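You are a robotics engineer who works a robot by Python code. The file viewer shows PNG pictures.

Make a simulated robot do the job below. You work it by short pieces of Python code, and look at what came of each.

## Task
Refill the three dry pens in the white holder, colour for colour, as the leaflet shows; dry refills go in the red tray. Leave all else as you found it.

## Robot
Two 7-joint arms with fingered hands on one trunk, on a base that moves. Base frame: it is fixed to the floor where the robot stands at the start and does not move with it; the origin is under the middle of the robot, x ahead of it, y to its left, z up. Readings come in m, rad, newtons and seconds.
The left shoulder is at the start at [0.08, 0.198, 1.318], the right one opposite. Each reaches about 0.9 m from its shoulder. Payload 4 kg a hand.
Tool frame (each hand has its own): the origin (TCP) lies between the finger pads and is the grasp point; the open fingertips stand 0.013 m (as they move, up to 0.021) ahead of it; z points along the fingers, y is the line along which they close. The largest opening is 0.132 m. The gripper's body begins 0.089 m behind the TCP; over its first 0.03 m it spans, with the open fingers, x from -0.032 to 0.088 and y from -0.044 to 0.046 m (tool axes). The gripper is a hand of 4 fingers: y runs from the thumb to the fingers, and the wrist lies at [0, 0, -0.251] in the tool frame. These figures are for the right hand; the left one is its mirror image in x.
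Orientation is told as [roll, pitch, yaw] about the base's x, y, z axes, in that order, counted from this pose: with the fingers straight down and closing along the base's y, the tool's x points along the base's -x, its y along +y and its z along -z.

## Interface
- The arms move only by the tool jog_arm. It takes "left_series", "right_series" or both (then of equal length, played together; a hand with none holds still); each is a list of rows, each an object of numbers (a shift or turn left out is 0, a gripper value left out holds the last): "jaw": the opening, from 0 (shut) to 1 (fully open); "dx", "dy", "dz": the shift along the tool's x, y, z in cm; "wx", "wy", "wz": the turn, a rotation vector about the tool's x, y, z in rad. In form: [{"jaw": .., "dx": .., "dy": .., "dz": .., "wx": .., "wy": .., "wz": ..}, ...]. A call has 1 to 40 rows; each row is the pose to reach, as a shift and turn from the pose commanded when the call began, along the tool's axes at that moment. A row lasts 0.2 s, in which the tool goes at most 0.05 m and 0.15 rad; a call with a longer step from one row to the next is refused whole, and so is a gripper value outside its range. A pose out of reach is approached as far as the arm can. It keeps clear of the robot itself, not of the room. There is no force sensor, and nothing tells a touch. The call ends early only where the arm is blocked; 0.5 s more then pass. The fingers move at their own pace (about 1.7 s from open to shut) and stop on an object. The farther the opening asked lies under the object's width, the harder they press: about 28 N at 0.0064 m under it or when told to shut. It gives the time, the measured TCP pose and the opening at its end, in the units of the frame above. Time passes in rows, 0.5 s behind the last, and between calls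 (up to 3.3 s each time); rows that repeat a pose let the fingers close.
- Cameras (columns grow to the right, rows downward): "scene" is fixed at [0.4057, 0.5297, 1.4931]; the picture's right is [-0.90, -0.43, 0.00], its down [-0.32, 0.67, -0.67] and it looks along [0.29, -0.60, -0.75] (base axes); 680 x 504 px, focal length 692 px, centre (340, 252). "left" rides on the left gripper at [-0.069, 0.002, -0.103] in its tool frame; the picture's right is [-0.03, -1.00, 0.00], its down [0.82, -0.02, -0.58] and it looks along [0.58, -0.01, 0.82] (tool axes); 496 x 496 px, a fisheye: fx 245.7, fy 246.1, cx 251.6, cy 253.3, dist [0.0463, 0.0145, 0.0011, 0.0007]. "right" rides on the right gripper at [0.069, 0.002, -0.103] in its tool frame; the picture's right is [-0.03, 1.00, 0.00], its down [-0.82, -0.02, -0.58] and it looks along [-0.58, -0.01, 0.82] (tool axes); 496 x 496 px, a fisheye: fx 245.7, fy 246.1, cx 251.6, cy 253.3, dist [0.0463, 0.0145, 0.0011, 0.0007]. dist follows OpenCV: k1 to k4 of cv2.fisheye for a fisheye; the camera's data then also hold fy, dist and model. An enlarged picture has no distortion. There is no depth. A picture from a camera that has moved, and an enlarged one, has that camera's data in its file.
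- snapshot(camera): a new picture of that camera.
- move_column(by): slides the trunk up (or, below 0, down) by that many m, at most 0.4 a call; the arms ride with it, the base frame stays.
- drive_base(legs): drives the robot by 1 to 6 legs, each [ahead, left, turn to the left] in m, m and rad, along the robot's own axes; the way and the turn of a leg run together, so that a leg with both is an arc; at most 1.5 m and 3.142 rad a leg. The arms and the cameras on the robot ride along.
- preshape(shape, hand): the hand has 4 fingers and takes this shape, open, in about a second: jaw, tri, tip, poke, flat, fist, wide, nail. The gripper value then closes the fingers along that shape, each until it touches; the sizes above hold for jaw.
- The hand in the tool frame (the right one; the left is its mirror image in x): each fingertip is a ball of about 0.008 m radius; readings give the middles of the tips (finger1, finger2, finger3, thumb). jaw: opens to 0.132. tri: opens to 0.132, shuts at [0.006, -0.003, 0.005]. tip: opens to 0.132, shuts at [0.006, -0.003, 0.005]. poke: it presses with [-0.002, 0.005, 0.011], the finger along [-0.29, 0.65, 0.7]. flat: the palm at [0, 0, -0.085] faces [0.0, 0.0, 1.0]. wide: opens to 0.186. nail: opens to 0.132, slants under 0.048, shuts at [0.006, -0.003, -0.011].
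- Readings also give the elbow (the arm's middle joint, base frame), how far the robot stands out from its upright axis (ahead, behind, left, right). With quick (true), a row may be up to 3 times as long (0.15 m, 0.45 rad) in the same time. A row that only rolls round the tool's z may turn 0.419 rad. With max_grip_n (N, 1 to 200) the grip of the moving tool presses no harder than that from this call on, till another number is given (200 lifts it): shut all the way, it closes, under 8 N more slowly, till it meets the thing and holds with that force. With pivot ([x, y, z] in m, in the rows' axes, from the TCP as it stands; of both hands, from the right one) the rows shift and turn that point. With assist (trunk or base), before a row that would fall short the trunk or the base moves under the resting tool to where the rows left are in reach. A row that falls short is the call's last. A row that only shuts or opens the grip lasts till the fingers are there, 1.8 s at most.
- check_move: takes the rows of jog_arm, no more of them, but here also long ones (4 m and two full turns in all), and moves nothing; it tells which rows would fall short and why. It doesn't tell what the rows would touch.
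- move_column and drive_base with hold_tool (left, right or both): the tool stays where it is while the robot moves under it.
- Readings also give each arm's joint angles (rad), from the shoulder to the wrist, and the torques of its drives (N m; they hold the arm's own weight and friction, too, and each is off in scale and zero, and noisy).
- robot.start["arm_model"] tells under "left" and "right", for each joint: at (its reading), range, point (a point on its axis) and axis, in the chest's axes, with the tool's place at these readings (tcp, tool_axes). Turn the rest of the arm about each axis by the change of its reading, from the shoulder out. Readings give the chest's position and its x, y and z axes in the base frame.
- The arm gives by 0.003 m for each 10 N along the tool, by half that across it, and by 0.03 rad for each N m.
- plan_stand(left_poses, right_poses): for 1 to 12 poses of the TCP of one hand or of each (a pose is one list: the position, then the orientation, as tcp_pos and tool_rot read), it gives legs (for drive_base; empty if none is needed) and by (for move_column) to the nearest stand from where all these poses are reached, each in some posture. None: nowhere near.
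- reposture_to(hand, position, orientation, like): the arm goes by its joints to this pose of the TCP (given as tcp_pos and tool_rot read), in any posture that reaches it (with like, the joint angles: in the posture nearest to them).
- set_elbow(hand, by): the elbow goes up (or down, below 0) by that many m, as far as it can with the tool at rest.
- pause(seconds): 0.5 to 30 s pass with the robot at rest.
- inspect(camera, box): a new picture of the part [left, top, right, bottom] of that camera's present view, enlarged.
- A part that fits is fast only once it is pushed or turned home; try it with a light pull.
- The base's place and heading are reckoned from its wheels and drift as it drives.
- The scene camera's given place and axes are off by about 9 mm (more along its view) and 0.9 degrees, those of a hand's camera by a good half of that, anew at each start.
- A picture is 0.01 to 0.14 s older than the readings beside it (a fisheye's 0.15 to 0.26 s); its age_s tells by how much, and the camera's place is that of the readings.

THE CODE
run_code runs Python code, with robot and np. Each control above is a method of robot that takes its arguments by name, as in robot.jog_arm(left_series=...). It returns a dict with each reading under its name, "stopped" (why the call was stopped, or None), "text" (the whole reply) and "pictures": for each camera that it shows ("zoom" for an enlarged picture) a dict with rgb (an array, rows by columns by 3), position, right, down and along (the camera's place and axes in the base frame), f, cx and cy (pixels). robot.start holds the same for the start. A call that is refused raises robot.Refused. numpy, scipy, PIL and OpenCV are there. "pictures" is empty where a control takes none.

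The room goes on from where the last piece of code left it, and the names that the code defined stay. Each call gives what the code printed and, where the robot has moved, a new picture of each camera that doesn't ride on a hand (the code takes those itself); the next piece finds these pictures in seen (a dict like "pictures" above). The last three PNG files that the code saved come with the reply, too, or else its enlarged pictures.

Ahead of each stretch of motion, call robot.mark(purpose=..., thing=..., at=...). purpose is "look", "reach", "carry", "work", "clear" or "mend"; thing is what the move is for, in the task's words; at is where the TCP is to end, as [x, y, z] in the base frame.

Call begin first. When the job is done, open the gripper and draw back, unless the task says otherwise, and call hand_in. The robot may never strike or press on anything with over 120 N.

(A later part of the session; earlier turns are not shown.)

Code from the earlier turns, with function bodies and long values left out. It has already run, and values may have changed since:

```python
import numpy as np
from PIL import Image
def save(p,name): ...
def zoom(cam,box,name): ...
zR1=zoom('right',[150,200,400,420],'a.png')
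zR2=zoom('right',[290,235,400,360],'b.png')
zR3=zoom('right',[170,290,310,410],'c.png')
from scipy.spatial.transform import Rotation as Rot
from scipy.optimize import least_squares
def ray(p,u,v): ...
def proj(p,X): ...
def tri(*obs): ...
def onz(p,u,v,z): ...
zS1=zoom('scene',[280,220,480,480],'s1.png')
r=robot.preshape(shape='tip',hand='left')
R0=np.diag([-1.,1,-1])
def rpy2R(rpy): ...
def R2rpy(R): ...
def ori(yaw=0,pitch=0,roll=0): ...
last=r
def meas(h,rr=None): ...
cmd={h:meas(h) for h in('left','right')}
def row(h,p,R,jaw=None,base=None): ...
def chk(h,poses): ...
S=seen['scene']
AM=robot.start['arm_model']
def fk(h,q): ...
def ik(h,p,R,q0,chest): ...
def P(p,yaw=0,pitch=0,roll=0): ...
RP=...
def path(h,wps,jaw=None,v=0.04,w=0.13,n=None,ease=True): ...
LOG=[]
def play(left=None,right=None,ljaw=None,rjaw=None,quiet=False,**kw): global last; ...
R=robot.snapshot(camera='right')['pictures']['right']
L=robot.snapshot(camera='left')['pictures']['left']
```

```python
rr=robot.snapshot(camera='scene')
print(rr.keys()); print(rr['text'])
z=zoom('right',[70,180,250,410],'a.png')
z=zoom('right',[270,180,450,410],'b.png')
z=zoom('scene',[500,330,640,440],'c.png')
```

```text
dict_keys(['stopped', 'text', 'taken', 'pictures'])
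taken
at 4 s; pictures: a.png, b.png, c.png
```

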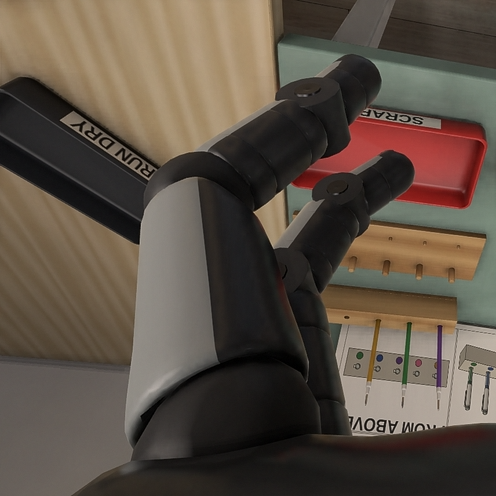

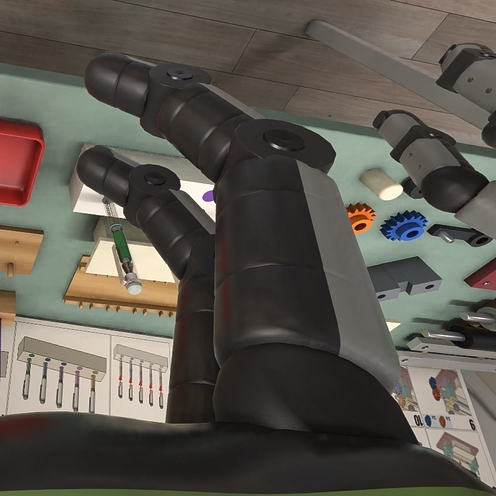

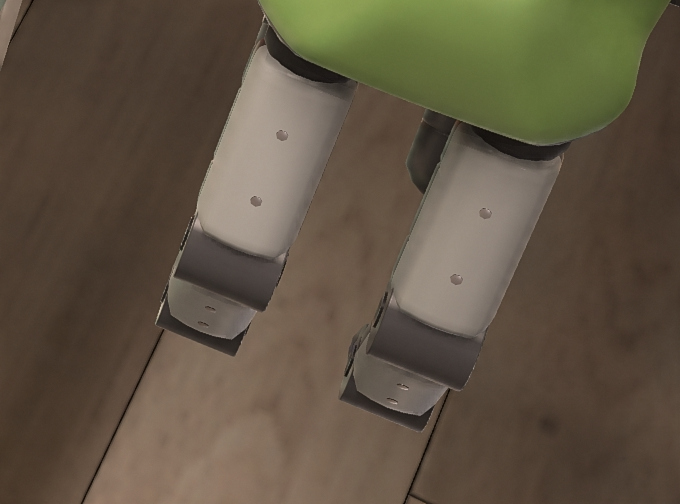

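```python
cmd['right']=meas('right')
za=zoom('right',[70,180,250,410],'s1.png');zb=zoom('right',[270,180,450,410],'s2.png')
def toolpt(h,p,u,v,xt):
    o,d=ray(p,u,v);t,R=meas(h)
    o=R.T@(o-t);d=R.T@d
    return o+d*(xt-o[0])/d[0]
for n,p,u,v,xt in[('f1 tip',zb,110,78,0.018),('f1 dip',zb,180,73,0.028),('f1 pip',zb,285,140,0.029),('f2 tip',zb,98,167,-0.018),('f2 dip',zb,154,178,-0.008),
   ('th tip',za,355,78,0.018),('th dip',za,310,92,0.028),('f3 tip',za,393,170,-0.018),('f3 dip',za,335,188,-0.008),('f3 pip',za,283,265,-0.007)]:
    print(n,toolpt('right',p,u,v,xt))
# heights on the orange pen
zc=zoom('scene',[315,355,360,430],'s1.png')
def height(p,u,v,xy):
    o,d=ray(p,u,v);t=(np.array(xy)-o[:2])@d[:2]/(d[:2]@d[:2]);X=o+t*d
    return X
H=onz(zc,327,425,0.80);print(H)
for n,u,v in[('top',328,85),('ring bottom',328,135),('cone base',328,182),('grip bottom',328,283),('cap bottom',328,297),('rings',327,316)]:
    print(n,height(zc,u,v,H[:2]))
d=np.linalg.norm(H-zc['position']);print('mm/px',d/zc['f']*1000)
```

```text
f1 tip [ 0.018   0.0327 -0.0005]
f1 dip [ 0.028   0.0443 -0.0194]
f1 pip [ 0.029   0.0516 -0.0496]
f2 tip [-0.018   0.0335  0.0025]
f2 dip [-0.008   0.046  -0.0158]
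th tip [ 0.018  -0.0247  0.0006]
th dip [ 0.028  -0.0274 -0.027 ]
f3 tip [-0.018  -0.0179  0.0029]
f3 dip [-0.008  -0.0311 -0.0174]
f3 pip [-0.007  -0.0364 -0.0453]
[0.5712 0.1969 0.8   ]
top [0.5706 0.1966 0.9034]
ring bottom [0.5707 0.1967 0.8895]
cone base [0.5708 0.1967 0.8761]
grip bottom [0.5709 0.1967 0.8459]
cap bottom [0.5709 0.1968 0.8415]
rings [0.5711 0.1968 0.8356]
mm/px 0.16903522857791936
at 4 s; pictures: s2.png, s1.png
```

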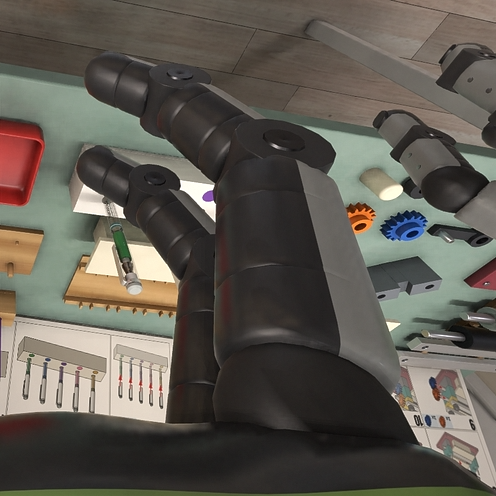

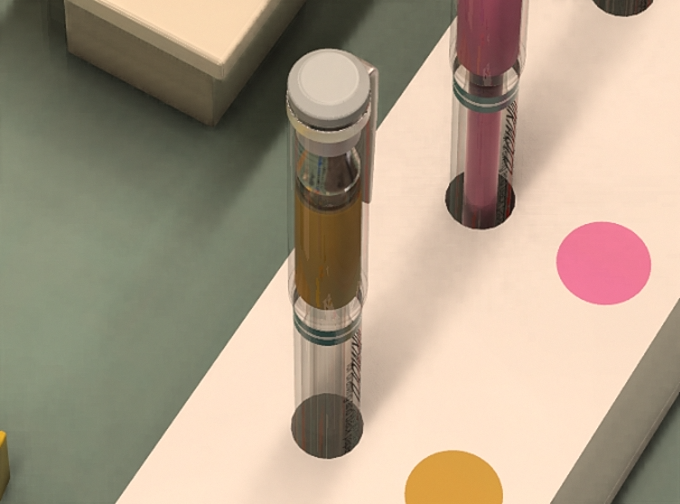

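```python
import time
OFF={'right':np.array([0.018,0,0.0055]),'left':np.array([-0.018,0,0.0055])}
def RR(psi,tau): return ori(psi,-tau)
def RL(phi,tau=62,gam=180): return Rot.from_euler('z',phi,degrees=True).as_matrix()@Rot.from_euler('y',-tau,degrees=True).as_matrix()@Rot.from_euler('z',gam,degrees=True).as_matrix()@R0
def pose(h,pinch,R): return (np.array(pinch,float)-R@OFF[h],R)
chest=np.array(last['chest position'])
def seqik(h,poses,q=None,ch=None):
    q=np.array(last[h+'_joint angles']) if q is None else q
    for p,R in poses:
        q,e=ik(h,p,R,q,chest if ch is None else ch)
        print(p,np.round(q,2),'err %.4f'%e)
    return q
rp=[pose('right',*a) for a in [([0.48,0.0,0.96],RR(45,25)),([0.571,0.17,0.94],RR(85,40)),([0.571,0.197,0.88],RR(85,40)),([0.571,0.197,1.01],RR(85,40)),([0.553,0,0.88],RR(85,40)),([0.553,0,1.01],RR(85,40)),
  ([0.69,-0.16,0.83],RR(30,40)),([0.65,-0.16,0.782],RR(30,40)),([0.775,-0.167,0.88],RR(30,40)),([0.784,-0.09,0.88],RR(30,40)),([0.784,-0.09,1.01],RR(30,40)),([0.54,-0.15,0.95],RR(85,10)),([0.54,-0.12,0.80],RR(85,-10))]]
seqik('right',rp)
print(chk('right',rp[:6])); 
lp=[pose('left',*a) for a in [([0.40,0.14,0.90],RL(-1,20,60)),([0.45,0.17,0.87],RL(-3,40,120)),([0.50,0.20,0.84],RL(-5)),([0.571,0.197,0.815],RL(-5)),([0.50,0.0,0.83],RL(-5)),([0.553,0.0,0.815],RL(-5))]]
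seqik('left',lp)
print(chk('left',lp[:4]))
def tiles(cam,boxes):
    return [robot.inspect(camera=cam,box=list(map(int,b)))['pictures']['zoom'] for b in boxes]
t0=time.time()
T1=tiles('right',[[x,y,x+90,y+90] for x in(130,200,270,340) for y in(220,290,350)])
print(time.time()-t0)
VIEWS=[('right',[zR1,zR2,zR3]),('right',T1)]
```

```text
[0.4899 0.0099 0.9726] [-0.38 -0.44  1.26  1.27  2.6   2.09  0.51] err 0.0000
[0.5719 0.1802 0.9558] [-0.5   0.77 -0.21  1.45  2.86  2.03  0.03] err 0.1833
[0.5719 0.2072 0.8958] [-0.59  0.77 -0.21  1.3   2.86  1.78  0.19] err 0.2758
[0.5719 0.2072 1.0258] [-0.52  0.88 -0.21  1.47  2.86  2.14  0.05] err 0.1125
[0.5539 0.0102 0.8958] [-0.16  0.55 -0.21  1.63  2.86  2.28 -0.41] err 0.1617
[0.5539 0.0102 1.0258] [-0.1   0.59 -0.09  1.78  2.81  2.63 -0.48] err 0.0000
[ 0.6989 -0.1549  0.8458] [-0.02  0.55 -0.21  1.44  2.86  1.46  0.68] err 0.1994
[ 0.6589 -0.1549  0.7978] [-0.04  0.42 -0.21  1.49  2.86  1.36  0.74] err 0.2272
[ 0.7839 -0.1619  0.8958] [-0.02  0.85 -0.21  1.08  2.86  1.36  0.73] err 0.2294
[ 0.7929 -0.0849  0.8958] [-0.14  0.89 -0.21  1.    2.86  1.24  0.89] err 0.1934
[ 0.7929 -0.0849  1.0258] [-0.08  0.97 -0.21  1.25  2.86  1.66  0.68] err 0.0650
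[ 0.5415 -0.1333  0.9585] [-0.05 -0.02  1.16  0.86  2.28  2.58 -0.84] err 0.0000
[ 0.5416 -0.1014  0.8023] [-0.29  0.16  0.71  0.75  2.28  2.07 -0.33] err 0.0000
right hand would fall short: row 2, 3, 4, 5, 6 (row 2: joint 5 at its end (1 is at the shoulder); short by 0.066 m and 0.262 rad; another posture of the arm reaches the last pose; with assist the robot looks for a place from which the rows are in reach)
right fingertips at the last pose, as now bent (base frame): [[0.529, 0.003, 1.011], [0.531, 0.03, 1.034], [0.581, 0.025, 1.035], [0.581, -0.003, 1.012]]
[0.3894 0.1246 0.9021] [-0.31 -0.79  0.94  1.87  2.34  2.07 -0.96] err 0.0000
[0.4525 0.1543 0.88  ] [-0.16 -0.72  0.62  1.95  2.67  1.38  0.25] err 0.0000
[0.5036 0.1997 0.8585] [-0.03 -0.32 -0.2   2.16  2.86  0.65  1.47] err 0.1086
[0.5746 0.1967 0.8335] [-0.04 -0.1  -0.21  1.91  2.86  0.61  1.5 ] err 0.1087
[ 0.5036 -0.0003  0.8485] [-0.73 -0.12 -0.2   1.96  2.09  0.97  2.25] err 0.0000
[ 0.5566 -0.0003  0.8335] [-0.61  0.01 -0.21  1.8   2.19  0.84  2.21] err 0.0000
left hand would fall short: row 3, 4 (row 3: joint 3, 5 at its end (1 is at the shoulder); short by 0.054 m and 0.855 rad; another posture of the arm reaches the last pose; with assist the robot looks for a place from which the rows are in reach)
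left fingertips at the last pose, as now bent (base frame): [[0.569, 0.173, 0.816], [0.586, 0.171, 0.848], [0.591, 0.221, 0.848], [0.574, 0.225, 0.816]]
17.36041021347046
at 4 s; pictures: scene, 068_zoom.png, 069_zoom.png, 070_zoom.png
```

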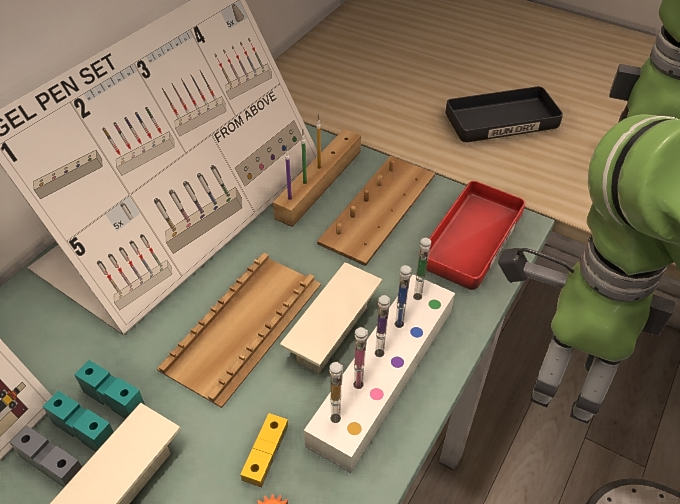

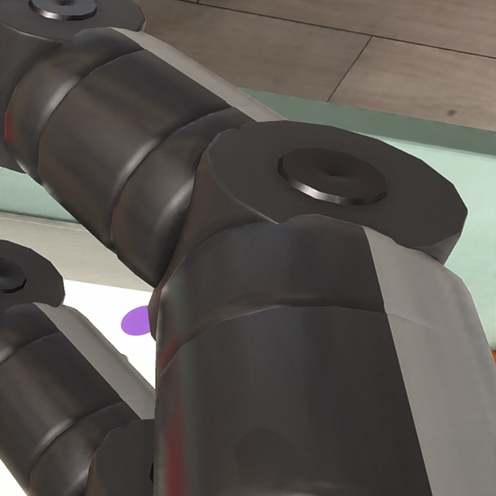

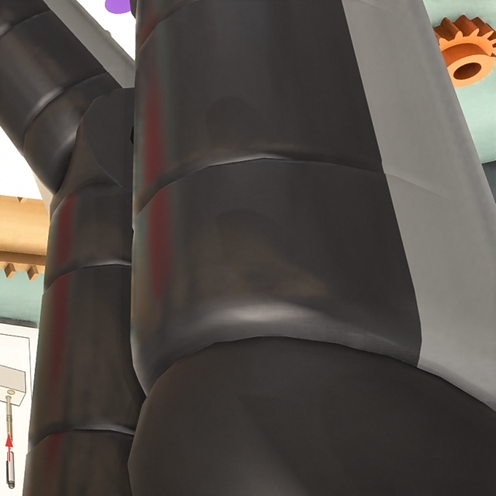

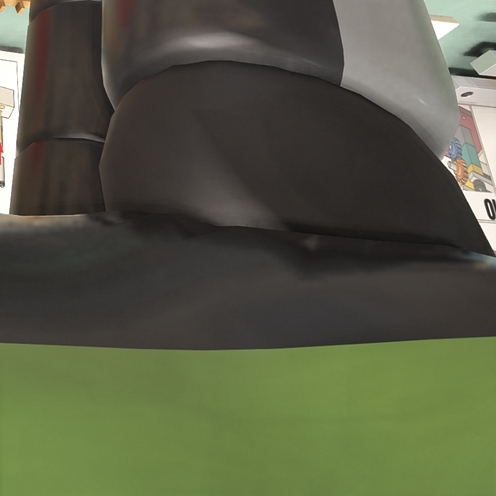

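```python
q=seqik('right',rp[1:],q=np.array([-0.4,-0.2,1.0,1.0,1.0,-1.8,0.0]))
print()
q=seqik('right',rp[1:],q=np.array([-0.4,-0.2,1.0,1.0,1.0,-1.8,2.0]))
print()
q=seqik('left',lp[2:],q=np.array([0,-0.6,0.5,1.5,0.3,-0.6,-2.0]))
print()
q=seqik('left',lp[2:],q=np.array([0,-0.6,0.5,1.5,0.3,-0.6,2.0]))
```

```text
[0.5719 0.1802 0.9558] [-0.43  0.38  0.58  0.9   1.16 -1.79 -2.  ] err 0.0000
[0.5719 0.2072 0.8958] [-0.47  0.47  0.42  0.8   1.06 -1.57 -2.16] err 0.0000
[0.5719 0.2072 1.0258] [-0.47  0.45  0.69  0.84  1.19 -1.9  -1.85] err 0.0000
[0.5539 0.0102 0.8958] [-0.1   0.09  0.67  1.05  1.34 -2.   -2.19] err 0.0000
[0.5539 0.0102 1.0258] [-0.1   0.06  1.02  0.99  1.57 -2.32 -1.82] err 0.0000
[ 0.6989 -0.1549  0.8458] [ 0.08  0.18  0.58  0.87  0.78 -1.26 -1.92] err 0.0000
[ 0.6589 -0.1549  0.7978] [ 0.09  0.05  0.55  0.94  0.77 -1.17 -2.  ] err 0.0000
[ 0.7839 -0.1619  0.8958] [ 0.08  0.62  0.37  0.59  0.77 -1.2  -1.96] err 0.0000
[ 0.7929 -0.0849  0.8958] [-0.06  0.69  0.32  0.55  0.66 -1.11 -1.86] err 0.0000
[ 0.7929 -0.0849  1.0258] [-0.06  0.63  0.61  0.62  0.74 -1.47 -1.62] err 0.0000
[ 0.5415 -0.1333  0.9585] [-0.05 -0.07  1.31  0.69  1.14 -2.46 -1.99] err 0.0000
[ 0.5416 -0.1014  0.8023] [-0.29  0.13  0.83  0.62  0.51 -2.01 -2.1 ] err 0.0000

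[0.5719 0.1802 0.9558] [-0.37 -0.13  1.45  0.03  1.48 -0.97  3.  ] err 0.6064
[0.5719 0.2072 0.8958] [-0.41  0.13  1.09  0.03  1.48 -0.97  3.  ] err 0.5166
[0.5719 0.2072 1.0258] [-0.42 -0.18  1.59  0.03  1.5  -0.91  3.  ] err 0.7135
[0.5539 0.0102 0.8958] [-0.04 -0.4   1.66  0.03  1.39 -1.26  3.  ] err 0.4603
[0.5539 0.0102 1.0258] [ 0.04 -0.23  1.66  0.03  1.7  -1.62  3.  ] err 0.7539
[ 0.6989 -0.1549  0.8458] [ 0.1  -0.12  1.22  0.03  1.54 -0.52  3.  ] err 0.4575
[ 0.6589 -0.1549  0.7978] [ 0.11 -0.2   1.23  0.03  1.53 -0.52  3.  ] err 0.3782
[ 0.7839 -0.1619  0.8958] [ 0.12  0.35  0.81  0.03  1.57 -0.59  3.  ] err 0.5226
[ 0.7929 -0.0849  0.8958] [-0.03  0.42  0.73  0.03  1.6  -0.45  3.  ] err 0.5172
[ 0.7929 -0.0849  1.0258] [-0.05  0.11  1.25  0.03  1.61 -0.38  3.  ] err 0.7212
[ 0.5415 -0.1333  0.9585] [ 0.18 -0.73  1.66  0.79  1.07 -1.57  3.  ] err 0.8046
[ 0.5416 -0.1014  0.8023] [-0.04 -0.41  1.66  0.03  0.66 -1.15  3.  ] err 0.7080

[0.5036 0.1997 0.8585] [ 0.11 -0.73  0.57  1.7   0.52 -0.58 -1.85] err 0.0000
[0.5746 0.1967 0.8335] [ 0.07 -0.48  0.53  1.46  0.45 -0.54 -1.79] err 0.0000
[ 0.5036 -0.0003  0.8485] [-0.73 -0.42  0.38  1.63 -0.58 -0.93 -0.34] err 0.0001
[ 0.5566 -0.0003  0.8335] [-0.61 -0.27  0.35  1.47 -0.56 -0.8  -0.46] err 0.0000

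[0.5036 0.1997 0.8585] [-0.03 -1.15  1.35  1.09  2.86  0.23  1.7 ] err 0.1021
[0.5746 0.1967 0.8335] [ 0.07 -0.88  1.66  0.31  1.72 -0.15  3.  ] err 0.0306
[ 0.5036 -0.0003  0.8485] [-0.73 -0.95  1.66  0.47  1.7   0.68  2.95] err 0.0000
[ 0.5566 -0.0003  0.8335] [-0.61 -0.69  1.52  0.35  1.74  0.56  2.92] err 0.0000
at 4 s; pictures: none, as the robot has not moved
```

```python
Lpre=pose('left',[0.485,0.205,0.865],RL(-5))
qL,e=ik('left',*Lpre,np.array([0.11,-0.73,0.57,1.7,0.52,-0.58,-1.85]),chest);print(qL,e)
Rpre=pose('right',[0.56,0.03,0.985],RR(75,40))
qR,e=ik('right',*Rpre,np.array([-0.1,0.06,1.02,0.99,1.57,-2.32,-1.82]),chest);print(qR,e)
for h,qq in(('left',qL),('right',qR)):
    q0=np.array(last[h+'_joint angles'])
    for t in np.linspace(0,1,11):
        p,R,pts=fk(h,q0+(qq-q0)*t)
        print(h,round(t,1),p+chest,R[:,2],pts[5]+chest)
```

```text
[ 0.1453 -0.803   0.6049  1.7944  0.5596 -0.6516 -1.8509] 2.723286299342919e-06
[-0.1846  0.0102  0.9479  1.0963  1.3252 -2.0736 -1.8012] 6.436050628518257e-06
left 0.0 [0.3715 0.1122 0.9238] [-0.0008 -0.0015 -1.    ] [0.3718 0.1126 1.1752]
left 0.1 [0.4145 0.2116 0.9215] [ 0.1829  0.3375 -0.9234] [0.3686 0.1267 1.1536]
left 0.2 [0.4474 0.2958 0.9537] [ 0.3342  0.6171 -0.7124] [0.3635 0.1406 1.1328]
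left 0.3 [0.4725 0.3509 1.0078] [ 0.4615  0.7826 -0.4177] [0.3566 0.1542 1.1129]
left 0.4 [0.4936 0.3702 1.0665] [ 0.5796  0.8076 -0.1087] [0.3479 0.1671 1.0938]
left 0.5 [0.5134 0.3554 1.1116] [0.6994 0.7003 0.1427] [0.3377 0.1793 1.0757]
left 0.6 [0.5321 0.3163 1.1284] [0.8204 0.5    0.2774] [0.3259 0.1906 1.0586]
left 0.7 [0.546  0.2677 1.1089] [0.9272 0.2658 0.2637] [0.3129 0.2008 1.0426]
left 0.8 [0.5482 0.2253 1.0541] [0.9926 0.0612 0.1048] [0.2987 0.2099 1.0277]
left 0.9 [0.5311 0.202  0.9735] [ 0.985  -0.0622 -0.1611] [0.2834 0.2176 1.014 ]
left 1.0 [0.4886 0.2047 0.8835] [ 0.8796 -0.077  -0.4695] [0.2674 0.224  1.0015]
right 0.0 [ 0.3762 -0.1215  0.9797] [ 0.0031  0.0026 -1.    ] [ 0.3754 -0.1222  1.231 ]
right 0.1 [ 0.4521 -0.2143  0.9979] [ 0.259  -0.3698 -0.8923] [ 0.387  -0.1214  1.2222]
right 0.2 [ 0.5304 -0.2727  1.0631] [ 0.5208 -0.6057 -0.6016] [ 0.3995 -0.1205  1.2143]
right 0.3 [ 0.598  -0.2809  1.1538] [ 0.7367 -0.6415 -0.2137] [ 0.4129 -0.1197  1.2075]
right 0.4 [ 0.6456 -0.2362  1.2415] [ 0.87   -0.467   0.1583] [ 0.4269 -0.1189  1.2017]
right 0.5 [ 0.6689 -0.1506  1.2994] [ 0.9042 -0.1295  0.407 ] [ 0.4416 -0.1181  1.1972]
right 0.6 [ 0.6688 -0.0477  1.3095] [0.8433 0.2771 0.4605] [ 0.4568 -0.1174  1.1938]
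right 0.7 [0.6503 0.0436 1.2679] [0.7075 0.6383 0.3034] [ 0.4725 -0.1168  1.1917]
right 0.8 [0.6209 0.0971 1.1861] [ 0.5271  0.8496 -0.0191] [ 0.4884 -0.1164  1.1909]
right 0.9 [0.5891 0.0965 1.0875] [ 0.336   0.8461 -0.4137] [ 0.5046 -0.1161  1.1914]
right 1.0 [0.5627 0.0399 1.0008] [ 0.1664  0.6209 -0.766 ] [ 0.5208 -0.1161  1.1933]
at 4 s; pictures: none, as the robot has not moved
```

```python
def repost(h,ps,q):
    global last
    try:
        last=robot.reposture_to(hand=h,position=list(map(float,ps[0])),orientation=list(map(float,R2rpy(ps[1]))),like=list(map(float,q)))
        cmd[h]=ps;LOG.append(last)
        print(last['text'])
    except robot.Refused as e:
        print('refused',e)
robot.mark(purpose='reach',thing='orange pen barrel',at=list(map(float,Lpre[0])))
repost('left',Lpre,qL)
L=robot.snapshot(camera='left')['pictures']['left'];save(L,'a.png')
```

```text
refused it found no way there; nothing moved
at 4 s; pictures: scene, a.png
```

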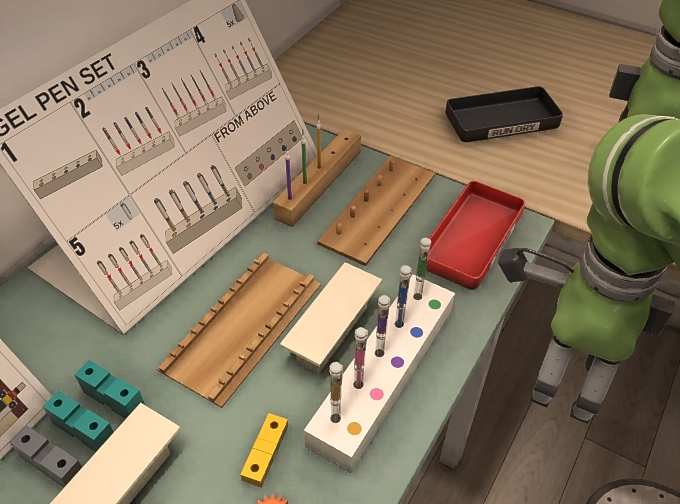

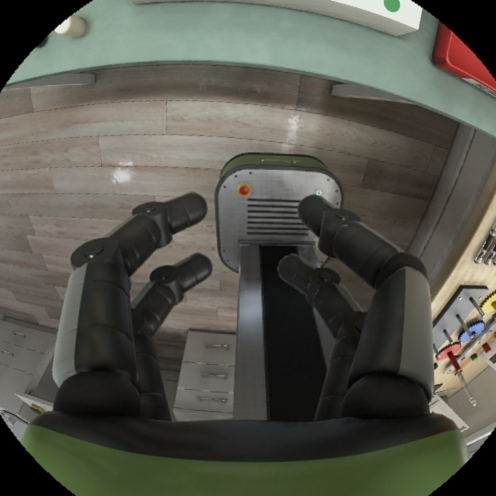

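```python
from scipy.optimize import minimize
def jl(h,qa,qb,n=15):
    return np.array([fk(h,qa+(qb-qa)*t)[0]+chest for t in np.linspace(0,1,n)])
def dev(Pp):
    a,b=Pp[0],Pp[-1];u=(b-a);t=np.clip((Pp-a)@u/(u@u),0,1)
    return np.linalg.norm(Pp-a-t[:,None]*u,axis=1).max()
def plen(Pp): return np.linalg.norm(np.diff(Pp,axis=0),axis=1).sum()
QM={}
for h,qq,zmin in(('left',qL,0.89),('right',qR,0.97)):
    q0=np.array(last[h+'_joint angles']);rg=np.array(AM[h]['range'])
    def cost(qm):
        A=jl(h,q0,qm,9);B=jl(h,qm,qq,11)
        return plen(A)+plen(B)+50*max(0,dev(B)-0.15)+50*max(0,zmin-min(A[1:,2].min(),B[:-1,2].min()))+0.06*(np.linalg.norm(qm-q0)+np.linalg.norm(qq-qm))+5*max(0,0.7-qm[5])
    b=[(lo+0.15,hi-0.15) for lo,hi in rg];b[2]=(0.5,1.5);b[3]=(0.8,1.9)
    s=minimize(cost,q0+(qq-q0)*0.4,method='Powell',bounds=b)
    qm=s.x;QM[h]=qm
    print(h,qm,s.fun)
    A=jl(h,q0,qm,6);B=jl(h,qm,qq,8);print(A,'\n',B,dev(B),plen(A)+plen(B))
    print(fk(h,qm)[1],fk(h,qm)[2]+chest)
```

```text
left [-0.6325 -1.0019  0.9377  1.5202  1.4633  1.1375 -2.1395] 0.7238112362323349
[[0.3715 0.1122 0.9238]
 [0.3857 0.1718 0.8944]
 [0.4069 0.2154 0.8907]
 [0.4318 0.2321 0.9036]
 [0.4528 0.2167 0.9207]
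 [0.4594 0.1723 0.9296]] 
 [[0.4594 0.1723 0.9296]
 [0.4848 0.1647 0.9723]
 [0.5003 0.1531 1.0007]
 [0.5093 0.1415 1.0103]
 [0.5142 0.1358 0.9999]
 [0.5145 0.1421 0.9715]
 [0.5074 0.1646 0.9303]
 [0.4886 0.2047 0.8835]] 0.09981734092533696 0.4821327042210001
[[-0.2795  0.2895  0.9154]
 [ 0.9317 -0.1486  0.3315]
 [ 0.232   0.9456 -0.2282]] [[ 0.0815  0.197   1.418 ]
 [ 0.0816  0.197   1.3179]
 [-0.0324  0.2806  1.2273]
 [-0.012   0.2657  1.0574]
 [ 0.063   0.2108  1.0105]
 [ 0.2293  0.0889  0.9869]
 [ 0.2934  0.1122  0.971 ]]
right [-0.6734 -0.8501  1.3093  1.1843  0.894   0.8745 -0.5126] 1.2068921146243519
[[ 0.3762 -0.1215  0.9797]
 [ 0.415  -0.2074  0.9751]
 [ 0.4641 -0.2533  1.0203]
 [ 0.5128 -0.2356  1.0872]
 [ 0.544  -0.153   1.1397]
 [ 0.542  -0.0287  1.1464]] 
 [[ 0.542  -0.0287  1.1464]
 [ 0.5708  0.0367  1.1466]
 [ 0.5857  0.0927  1.1354]
 [ 0.5885  0.1324  1.1146]
 [ 0.5826  0.15    1.0864]
 [ 0.5729  0.1412  1.0545]
 [ 0.5648  0.1043  1.0239]
 [ 0.5627  0.0399  1.0008]] 0.1381016001345102 0.8478364889857153
[[-0.2701 -0.2233  0.9366]
 [ 0.5517 -0.8331 -0.0395]
 [ 0.7891  0.506   0.3483]] [[ 0.0815 -0.1981  1.418 ]
 [ 0.0816 -0.1981  1.3179]
 [-0.0169 -0.2767  1.207 ]
 [ 0.0667 -0.2102  1.0725]
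 [ 0.1449 -0.1478  1.0437]
 [ 0.3066 -0.0188  1.059 ]
 [ 0.3722 -0.0216  1.0833]]
at 4 s; pictures: none, as the robot has not moved
```

```python
def jrows(h,qa,qb,v=0.04,w=0.13):
    for n in range(2,60):
        ps=[(lambda o:(o[0]+chest,o[1]))(fk(h,qa+(qb-qa)*t)) for t in np.linspace(0,1,n+1)]
        if all(np.linalg.norm(a[0]-b[0])<v and np.linalg.norm(Rot.from_matrix(a[1].T@b[1]).as_rotvec())<w for a,b in zip(ps,ps[1:])): return ps[1:]
q0=np.array(last['left_joint angles'])
qm=np.array([-0.45,-0.95,1.0,1.5,1.8,1.1,-2.15])
ps=jrows('left',q0,qm)
print(len(ps),np.array([p for p,R in ps]))
B=jl('left',qm,qL);print(dev(B),B[:,2].min())
t=chk('left',ps);print(t)
if t.startswith('every row'):
    robot.mark(purpose='reach',thing='orange pen barrel',at=list(map(float,Lpre[0])))
    play(left=ps)
    repost('left',Lpre,qL)
L=robot.snapshot(camera='left')['pictures']['left'];save(L,'a.png')
```

```text
13 [[0.3785 0.134  0.9112]
 [0.3864 0.1546 0.9016]
 [0.395  0.1735 0.8948]
 [0.4042 0.1901 0.8905]
 [0.414  0.2042 0.8885]
 [0.4242 0.2155 0.8884]
 [0.4345 0.2235 0.8898]
 [0.4446 0.2281 0.8923]
 [0.4542 0.2292 0.8955]
 [0.463  0.2268 0.899 ]
 [0.4707 0.2209 0.9023]
 [0.4768 0.2116 0.9052]
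 [0.481  0.1991 0.9072]]
0.12721336357489832 0.8834751007297321
every row is in reach
left fingertips at the last pose, as now bent (base frame): [[0.503, 0.19, 0.929], [0.487, 0.223, 0.928], [0.469, 0.213, 0.882], [0.483, 0.18, 0.881]]
left t 6.7 tcp [0.4807 0.1983 0.9078] err mm [-0.3 -0.8  0.6] rot err [-0.004 -0.001  0.004] gap 0.0326
   tips [[-0.0174, 0.0247, 0.006], [0.018, 0.0235, 0.005], [0.0185, -0.0239, 0.0046], [-0.0177, -0.0239, 0.0052]] q [-0.454, -0.88, 0.883, 1.587, 1.812, 1.129, -2.194]
refused it found no way there; nothing moved
at 7 s; pictures: scene, a.png
```

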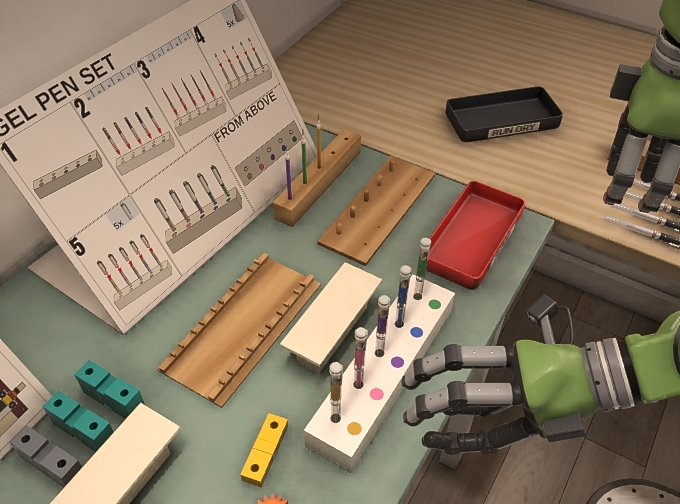

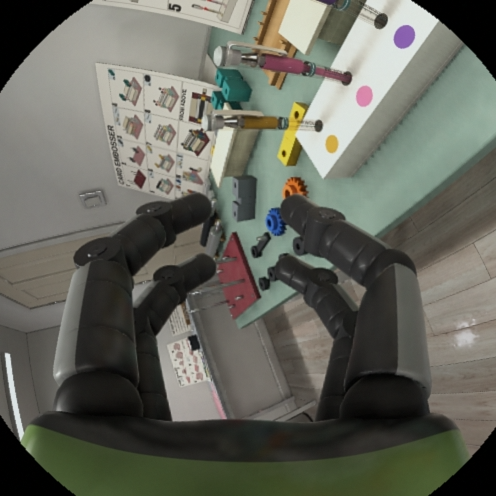

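```python
T2=tiles('left',[[300,90,390,180],[340,0,440,100],[190,30,290,150]])
VIEWS.append(('left',T2))
save(T2[0],'a.png');save(T2[1],'b.png');save(T2[2],'c.png')
qn=np.array(last['left_joint angles'])
for pin,Rr in [([0.475,0.22,0.90],RL(-5)),([0.48,0.26,0.93],RL(-5,68))]:
    ps=pose('left',pin,Rr)
    q,e=ik('left',*ps,qL,chest);B=jl('left',qn,q,8)
    print(q,e,dev(B),'\n',B,'\n',fk('left',q)[2]+chest)
print(chk('left',[Lpre]))
```

```text
[ 0.2356 -0.8619  0.6543  1.8941  0.6672 -0.792  -1.8889] 6.8961980914132954e-06 0.14401154248322157 
 [[0.4814 0.1982 0.9085]
 [0.5098 0.2097 0.9724]
 [0.5232 0.2056 1.0221]
 [0.5276 0.1914 1.0484]
 [0.5267 0.1766 1.0472]
 [0.521  0.1717 1.0198]
 [0.507  0.185  0.9733]
 [0.4786 0.2197 0.9185]] 
 [[ 0.0815  0.197   1.418 ]
 [ 0.0816  0.197   1.3179]
 [-0.0422  0.1672  1.2085]
 [-0.0414  0.1673  1.0367]
 [ 0.057   0.1909  1.0122]
 [ 0.2574  0.239   1.0364]
 [ 0.319   0.2336  1.0036]]
[ 0.4612 -0.8029  0.5963  1.9379  1.0063 -0.8926 -2.1724] 2.358023352657252e-05 0.12116267645812873 
 [[0.4814 0.1982 0.9085]
 [0.5112 0.2181 0.9682]
 [0.526  0.2265 1.017 ]
 [0.5311 0.226  1.0468]
 [0.5303 0.2224 1.0532]
 [0.5242 0.2233 1.0359]
 [0.5098 0.2349 0.9986]
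 [0.4816 0.2599 0.9487]] 
 [[ 0.0815  0.197   1.418 ]
 [ 0.0816  0.197   1.3179]
 [-0.0264  0.1432  1.2012]
 [-0.0255  0.1435  1.0294]
 [ 0.066   0.189   1.0095]
 [ 0.2494  0.2802  1.0429]
 [ 0.3141  0.2745  1.0167]]
left hand would fall short: row 1 (row 1: joint 2, 7 at its end (1 is at the shoulder); short by 0.01 m and 0.803 rad; the last pose is in reach with the trunk moved by 0.05 m; with assist the robot looks for a place from which the rows are in reach)
left fingertips at the last pose, as now bent (base frame): [[0.483, 0.181, 0.866], [0.499, 0.18, 0.898], [0.503, 0.228, 0.898], [0.487, 0.229, 0.866]]
at 7 s; pictures: scene, a.png, b.png, c.png
```

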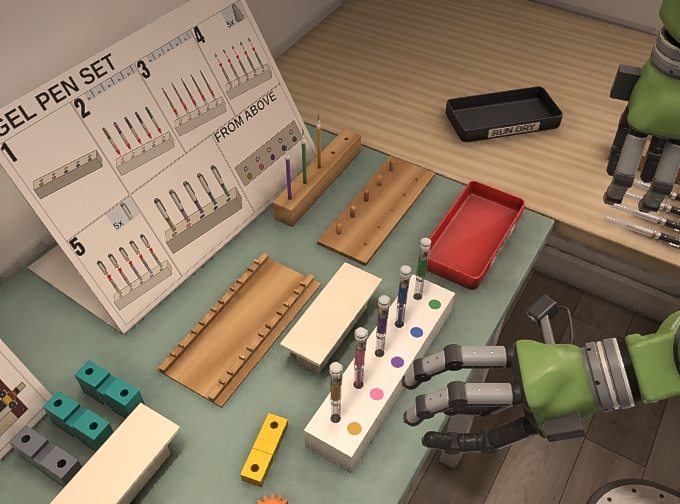

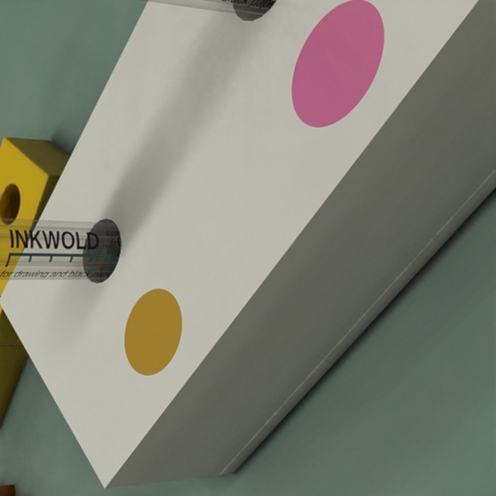

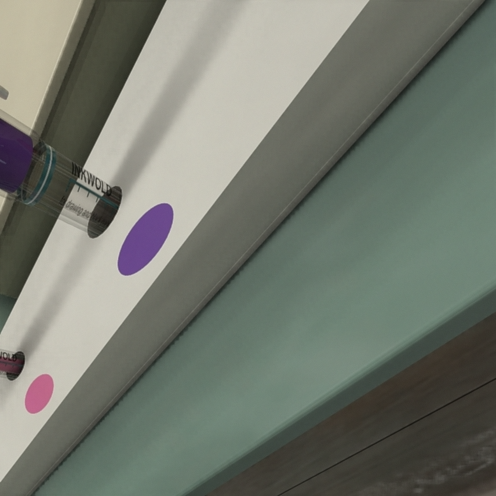

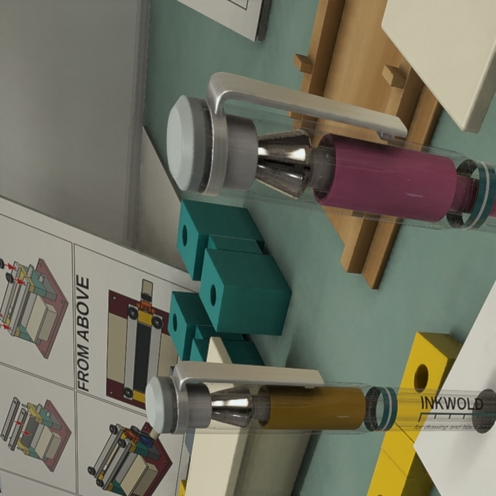

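```python
for pin,Rr in [([0.51,0.203,0.85],RL(-5)),([0.525,0.203,0.83],RL(-5)),([0.51,0.22,0.87],RL(-15)),([0.50,0.25,0.88],RL(-20,58)),([0.52,0.27,0.90],RL(-15,62)),([0.571,0.197,0.815],RL(-5)),([0.51,0.10,0.83],RL(-5)),([0.505,0.003,0.83],RL(-5))]:
    ps=pose('left',pin,Rr)
    print(pin,chk('left',[ps]).split('\n')[0])
    print('   ',robot.plan_stand(left_poses=[list(map(float,ps[0]))+list(map(float,R2rpy(ps[1])))])['text'].replace('\n',' '))
```

```text
[0.51, 0.203, 0.85] left hand would fall short: row 1 (row 1: joint 2, 7 at its end (1 is at the shoulder); short by 0.019 m and 0.716 rad; another posture of the arm reaches the last pose; with assist the robot looks for a place from which the rows are in reach)
    legs: [] by: 0.0
[0.525, 0.203, 0.83] left hand would fall short: row 1 (row 1: joint 2, 7 at its end (1 is at the shoulder); short by 0.019 m and 0.541 rad; another posture of the arm reaches the last pose; with assist the robot looks for a place from which the rows are in reach)
    legs: [] by: 0.0
[0.51, 0.22, 0.87] left hand would fall short: row 1 (row 1: joint 2, 7 at its end (1 is at the shoulder); short by 0.021 m and 0.977 rad; another posture of the arm reaches the last pose; with assist the robot looks for a place from which the rows are in reach)
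    legs: [] by: 0.0
[0.5, 0.25, 0.88] left hand would fall short: row 1 (row 1: joint 2, 7 at its end (1 is at the shoulder); short by 0.034 m and 1.239 rad; another posture of the arm reaches the last pose; with assist the robot looks for a place from which the rows are in reach)
    legs: [] by: 0.0
[0.52, 0.27, 0.9] left hand would fall short: row 1 (row 1: joint 2, 7 at its end (1 is at the shoulder); short by 0.048 m and 1.134 rad; another posture of the arm reaches the last pose; with assist the robot looks for a place from which the rows are in reach)
    legs: [] by: 0.0
[0.571, 0.197, 0.815] every row is in reach
    legs: [] by: 0.0
[0.51, 0.1, 0.83] left hand would fall short: row 1 (row 1: joint 2, 7 at its end (1 is at the shoulder); short by 0.017 m and 0.279 rad; another posture of the arm reaches the last pose; with assist the robot looks for a place from which the rows are in reach)
    legs: [] by: 0.0
[0.505, 0.003, 0.83] left hand would fall short: row 1 (row 1: joint 3, 7 at its end (1 is at the shoulder); short by 0.025 m and 0.227 rad; another posture of the arm reaches the last pose; with assist the robot looks for a place from which the rows are in reach)
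    legs: [] by: 0.0
at 7 s; pictures: scene
```

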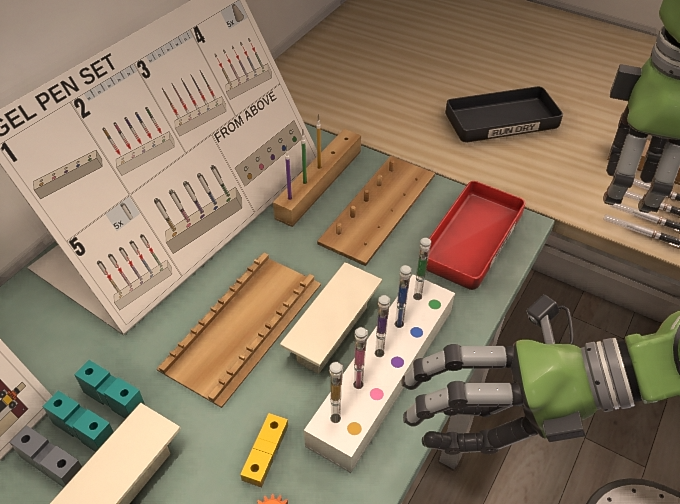

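```python
Lpre=pose('left',[0.512,0.225,0.865],RL(-12))
qL,e=ik('left',*Lpre,qL,chest);print(qL,e)
for t in np.linspace(0,1,11):
    p,R,_=fk('left',qn+(qL-qn)*t)
    tips=np.array([p+chest+R@np.array([sx*0.018,sy*0.024,0.005]) for sx in(-1,1) for sy in(-1,1)])
    print(round(t,1),tips[:,0].max().round(3),tips[:,2].min().round(3),tips[:,1].min().round(3))
robot.mark(purpose='reach',thing='orange pen barrel',at=list(map(float,Lpre[0])))
repost('left',Lpre,qL)
L=robot.snapshot(camera='left')['pictures']['left'];save(L,'a.png')
```

```text
[ 0.3273 -0.6497  0.5732  1.7233  0.9438 -0.893  -2.1616] 1.959874717136168e-05
0.0 0.502 0.884 0.179
0.1 0.524 0.921 0.191
0.2 0.54 0.952 0.19
0.3 0.549 0.976 0.183
0.4 0.555 0.99 0.173
0.5 0.559 0.993 0.163
0.6 0.561 0.985 0.156
0.7 0.562 0.966 0.155
0.8 0.559 0.938 0.162
0.9 0.55 0.903 0.177
1.0 0.533 0.865 0.198
time: 9.7
left_tcp_pos: [0.515, 0.2248, 0.8833]
left_tool_rot: [-0.004, 1.081, 2.931]
left_finger_gap: 0.0329
left_shape: tip
left_fingertips: [[-0.0174, 0.0247, 0.006], [0.018, 0.0235, 0.005], [0.0185, -0.0239, 0.0046], [-0.0177, -0.0239, 0.0052]]
left_joint angles: [0.323, -0.672, 0.614, 1.709, 0.932, -0.892, -2.15]
left_joint torques: [-1.06, 2.02, 11.12, 10.46, 0.46, 0.89, -0.06]
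left_elbow: [0.0046, 0.1721, 1.0135]
right_tcp_pos: [0.3736, -0.1221, 0.9771]
right_tool_rot: [0.002, 0.0, 0.137]
right_finger_gap: 0.0323
right_shape: tri
right_fingertips: [[0.0181, 0.0243, 0.0056], [-0.0178, 0.0247, 0.0049], [-0.0184, -0.0246, 0.0047], [0.0181, -0.0261, 0.0044]]
right_joint angles: [-0.251, -0.873, 1.681, 1.26, 1.831, 2.88, 0.372]
right_joint torques: [-0.29, 5.65, 11.47, 6.34, 0.08, 0.0, -0.03]
right_elbow: [0.0968, -0.195, 1.1131]
trunk travel left (down, up): [-0.727, 0.113]
robot x, y, heading: [0.0005, -0.0003, -0.001]
stands out: [0.546, 0.275, 0.332, 0.296]
chest position: [0.0006, 0.0005, 1.3137]
chest axes: [[1.0, 0.0, -0.0008], [0.0, 1.0, -0.0001], [0.0008, 0.0001, 1.0]]
at 10 s; pictures: scene, a.png
```

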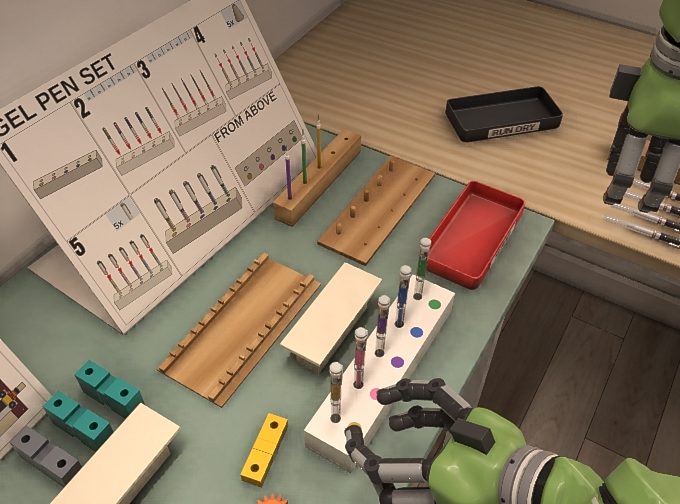

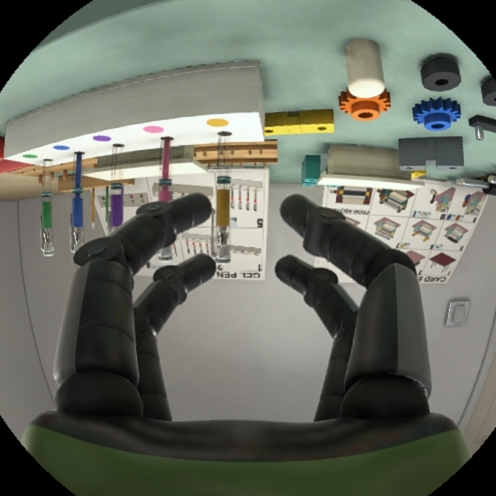

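```python
T3=tiles('left',[[190,55,280,145],[125,95,205,175],[15,115,130,200],[190,125,260,270]])
VIEWS.append(('left',T3))
chest=np.array(last['chest position'])
q0=np.array(last['right_joint angles'])
qm=np.array([-0.5,-0.72,1.2,1.2,1.1,0.9,-0.45])
ps=jrows('right',q0,qm)
print(len(ps),np.array([p for p,R in ps])[::3])
B=jl('right',qm,qR,9);print(dev(B),B)
t=chk('right',ps);print(t)
if t.startswith('every row'):
    robot.mark(purpose='reach',thing='orange pen cap',at=list(map(float,Rpre[0])))
    play(right=ps,rjaw=0.2)
    repost('right',Rpre,qR)
R=robot.snapshot(camera='right')['pictures']['right'];save(R,'a.png')
```

```text
26 [[ 0.3804 -0.1391  0.973 ]
 [ 0.4027 -0.1905  0.9666]
 [ 0.4284 -0.233   0.9759]
 [ 0.457  -0.2618  0.9976]
 [ 0.4871 -0.2733  1.0271]
 [ 0.517  -0.2656  1.059 ]
 [ 0.5442 -0.2388  1.0876]
 [ 0.5662 -0.1947  1.1076]
 [ 0.5804 -0.1374  1.1144]]
0.14658343838976418 [[ 0.583  -0.1163  1.1132]
 [ 0.6129 -0.0501  1.1331]
 [ 0.6272  0.0137  1.1404]
 [ 0.6277  0.0684  1.1345]
 [ 0.6177  0.1078  1.1165]
 [ 0.6013  0.1268  1.0888]
 [ 0.5835  0.1224  1.0558]
 [ 0.5687  0.0933  1.023 ]
 [ 0.5604  0.041   0.9968]]
every row is in reach
right fingertips at the last pose, as now bent (base frame): [[0.578, -0.133, 1.14], [0.583, -0.145, 1.106], [0.599, -0.102, 1.092], [0.594, -0.089, 1.125]]
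right t 15.5 tcp [ 0.5816 -0.1153  1.1161] err mm [-1.4  1.   2.9] rot err [-0.002 -0.     0.001] gap 0.0263
   tips [[0.0172, 0.0214, 0.0056], [-0.0186, 0.0212, 0.0055], [-0.0183, -0.0208, 0.0051], [0.018, -0.0215, 0.0051]] q [-0.508, -0.773, 1.286, 1.141, 1.07, 0.915, -0.422]
time: 19.3
left_tcp_pos: [0.5154, 0.2248, 0.8833]
left_tool_rot: [-0.004, 1.081, 2.933]
left_finger_gap: 0.0329
left_shape: tip
left_fingertips: [[-0.0174, 0.0247, 0.006], [0.018, 0.0235, 0.005], [0.0185, -0.0239, 0.0046], [-0.0177, -0.0239, 0.0052]]
left_joint angles: [0.321, -0.681, 0.627, 1.707, 0.932, -0.89, -2.152]
left_joint torques: [-0.48, 2.29, 10.82, 10.23, 0.59, 0.79, -0.09]
left_elbow: [0.0065, 0.1725, 1.0137]
right_tcp_pos: [0.5635, 0.0401, 1.0011]
right_tool_rot: [-0.006, -0.698, 1.312]
right_finger_gap: 0.0263
right_shape: tri
right_fingertips: [[0.0172, 0.0214, 0.0056], [-0.0186, 0.0212, 0.0055], [-0.0183, -0.0208, 0.0051], [0.018, -0.0215, 0.0051]]
right_joint angles: [-0.183, -0.063, 1.136, 0.935, 1.286, -2.012, -1.868]
right_joint torques: [-0.69, 13.57, 12.86, 7.19, 0.58, 0.59, -0.01]
right_elbow: [0.2314, -0.1703, 1.0986]
trunk travel left (down, up): [-0.727, 0.113]
robot x, y, heading: [0.0005, -0.0003, -0.001]
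stands out: [0.62, 0.275, 0.332, 0.276]
chest position: [0.002, 0.0001, 1.3135]
chest axes: [[1.0, 0.0, -0.0016], [0.0, 1.0, -0.0004], [0.0016, 0.0004, 1.0]]
at 19 s; pictures: scene, a.png
```

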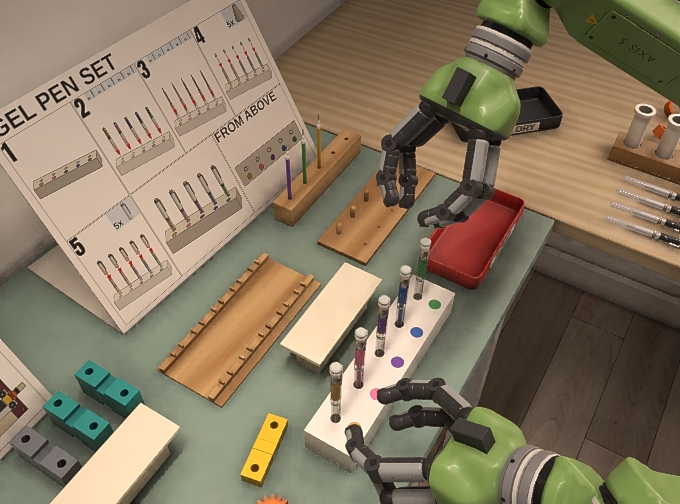

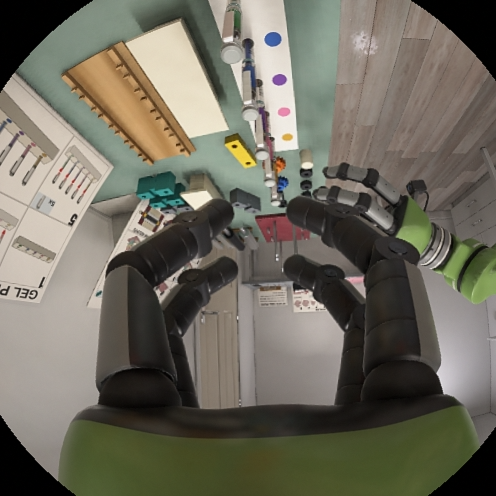

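```python
T4=tiles('right',[[210,15,300,105],[215,85,305,175]])
VIEWS.append(('right',T4))
def sheet(ps,name,cols=2):
    ims=[p['rgb'] if isinstance(p,dict) else p for p in ps]
    H=max(i.shape[0] for i in ims);W=max(i.shape[1] for i in ims)
    rows=(len(ims)+cols-1)//cols
    o=np.zeros((H*rows,W*cols,3),np.uint8)
    for k,i in enumerate(ims): o[(k//cols)*H:(k//cols)*H+i.shape[0],(k%cols)*W:(k%cols)*W+i.shape[1]]=i
    Image.fromarray(o).save(name)
sheet(T4,'a.png');sheet(T3,'b.png');sheet([T1[i] for i in(6,7,4,1)],'c.png')
```

```text
at 19 s; pictures: a.png, b.png, c.png
```

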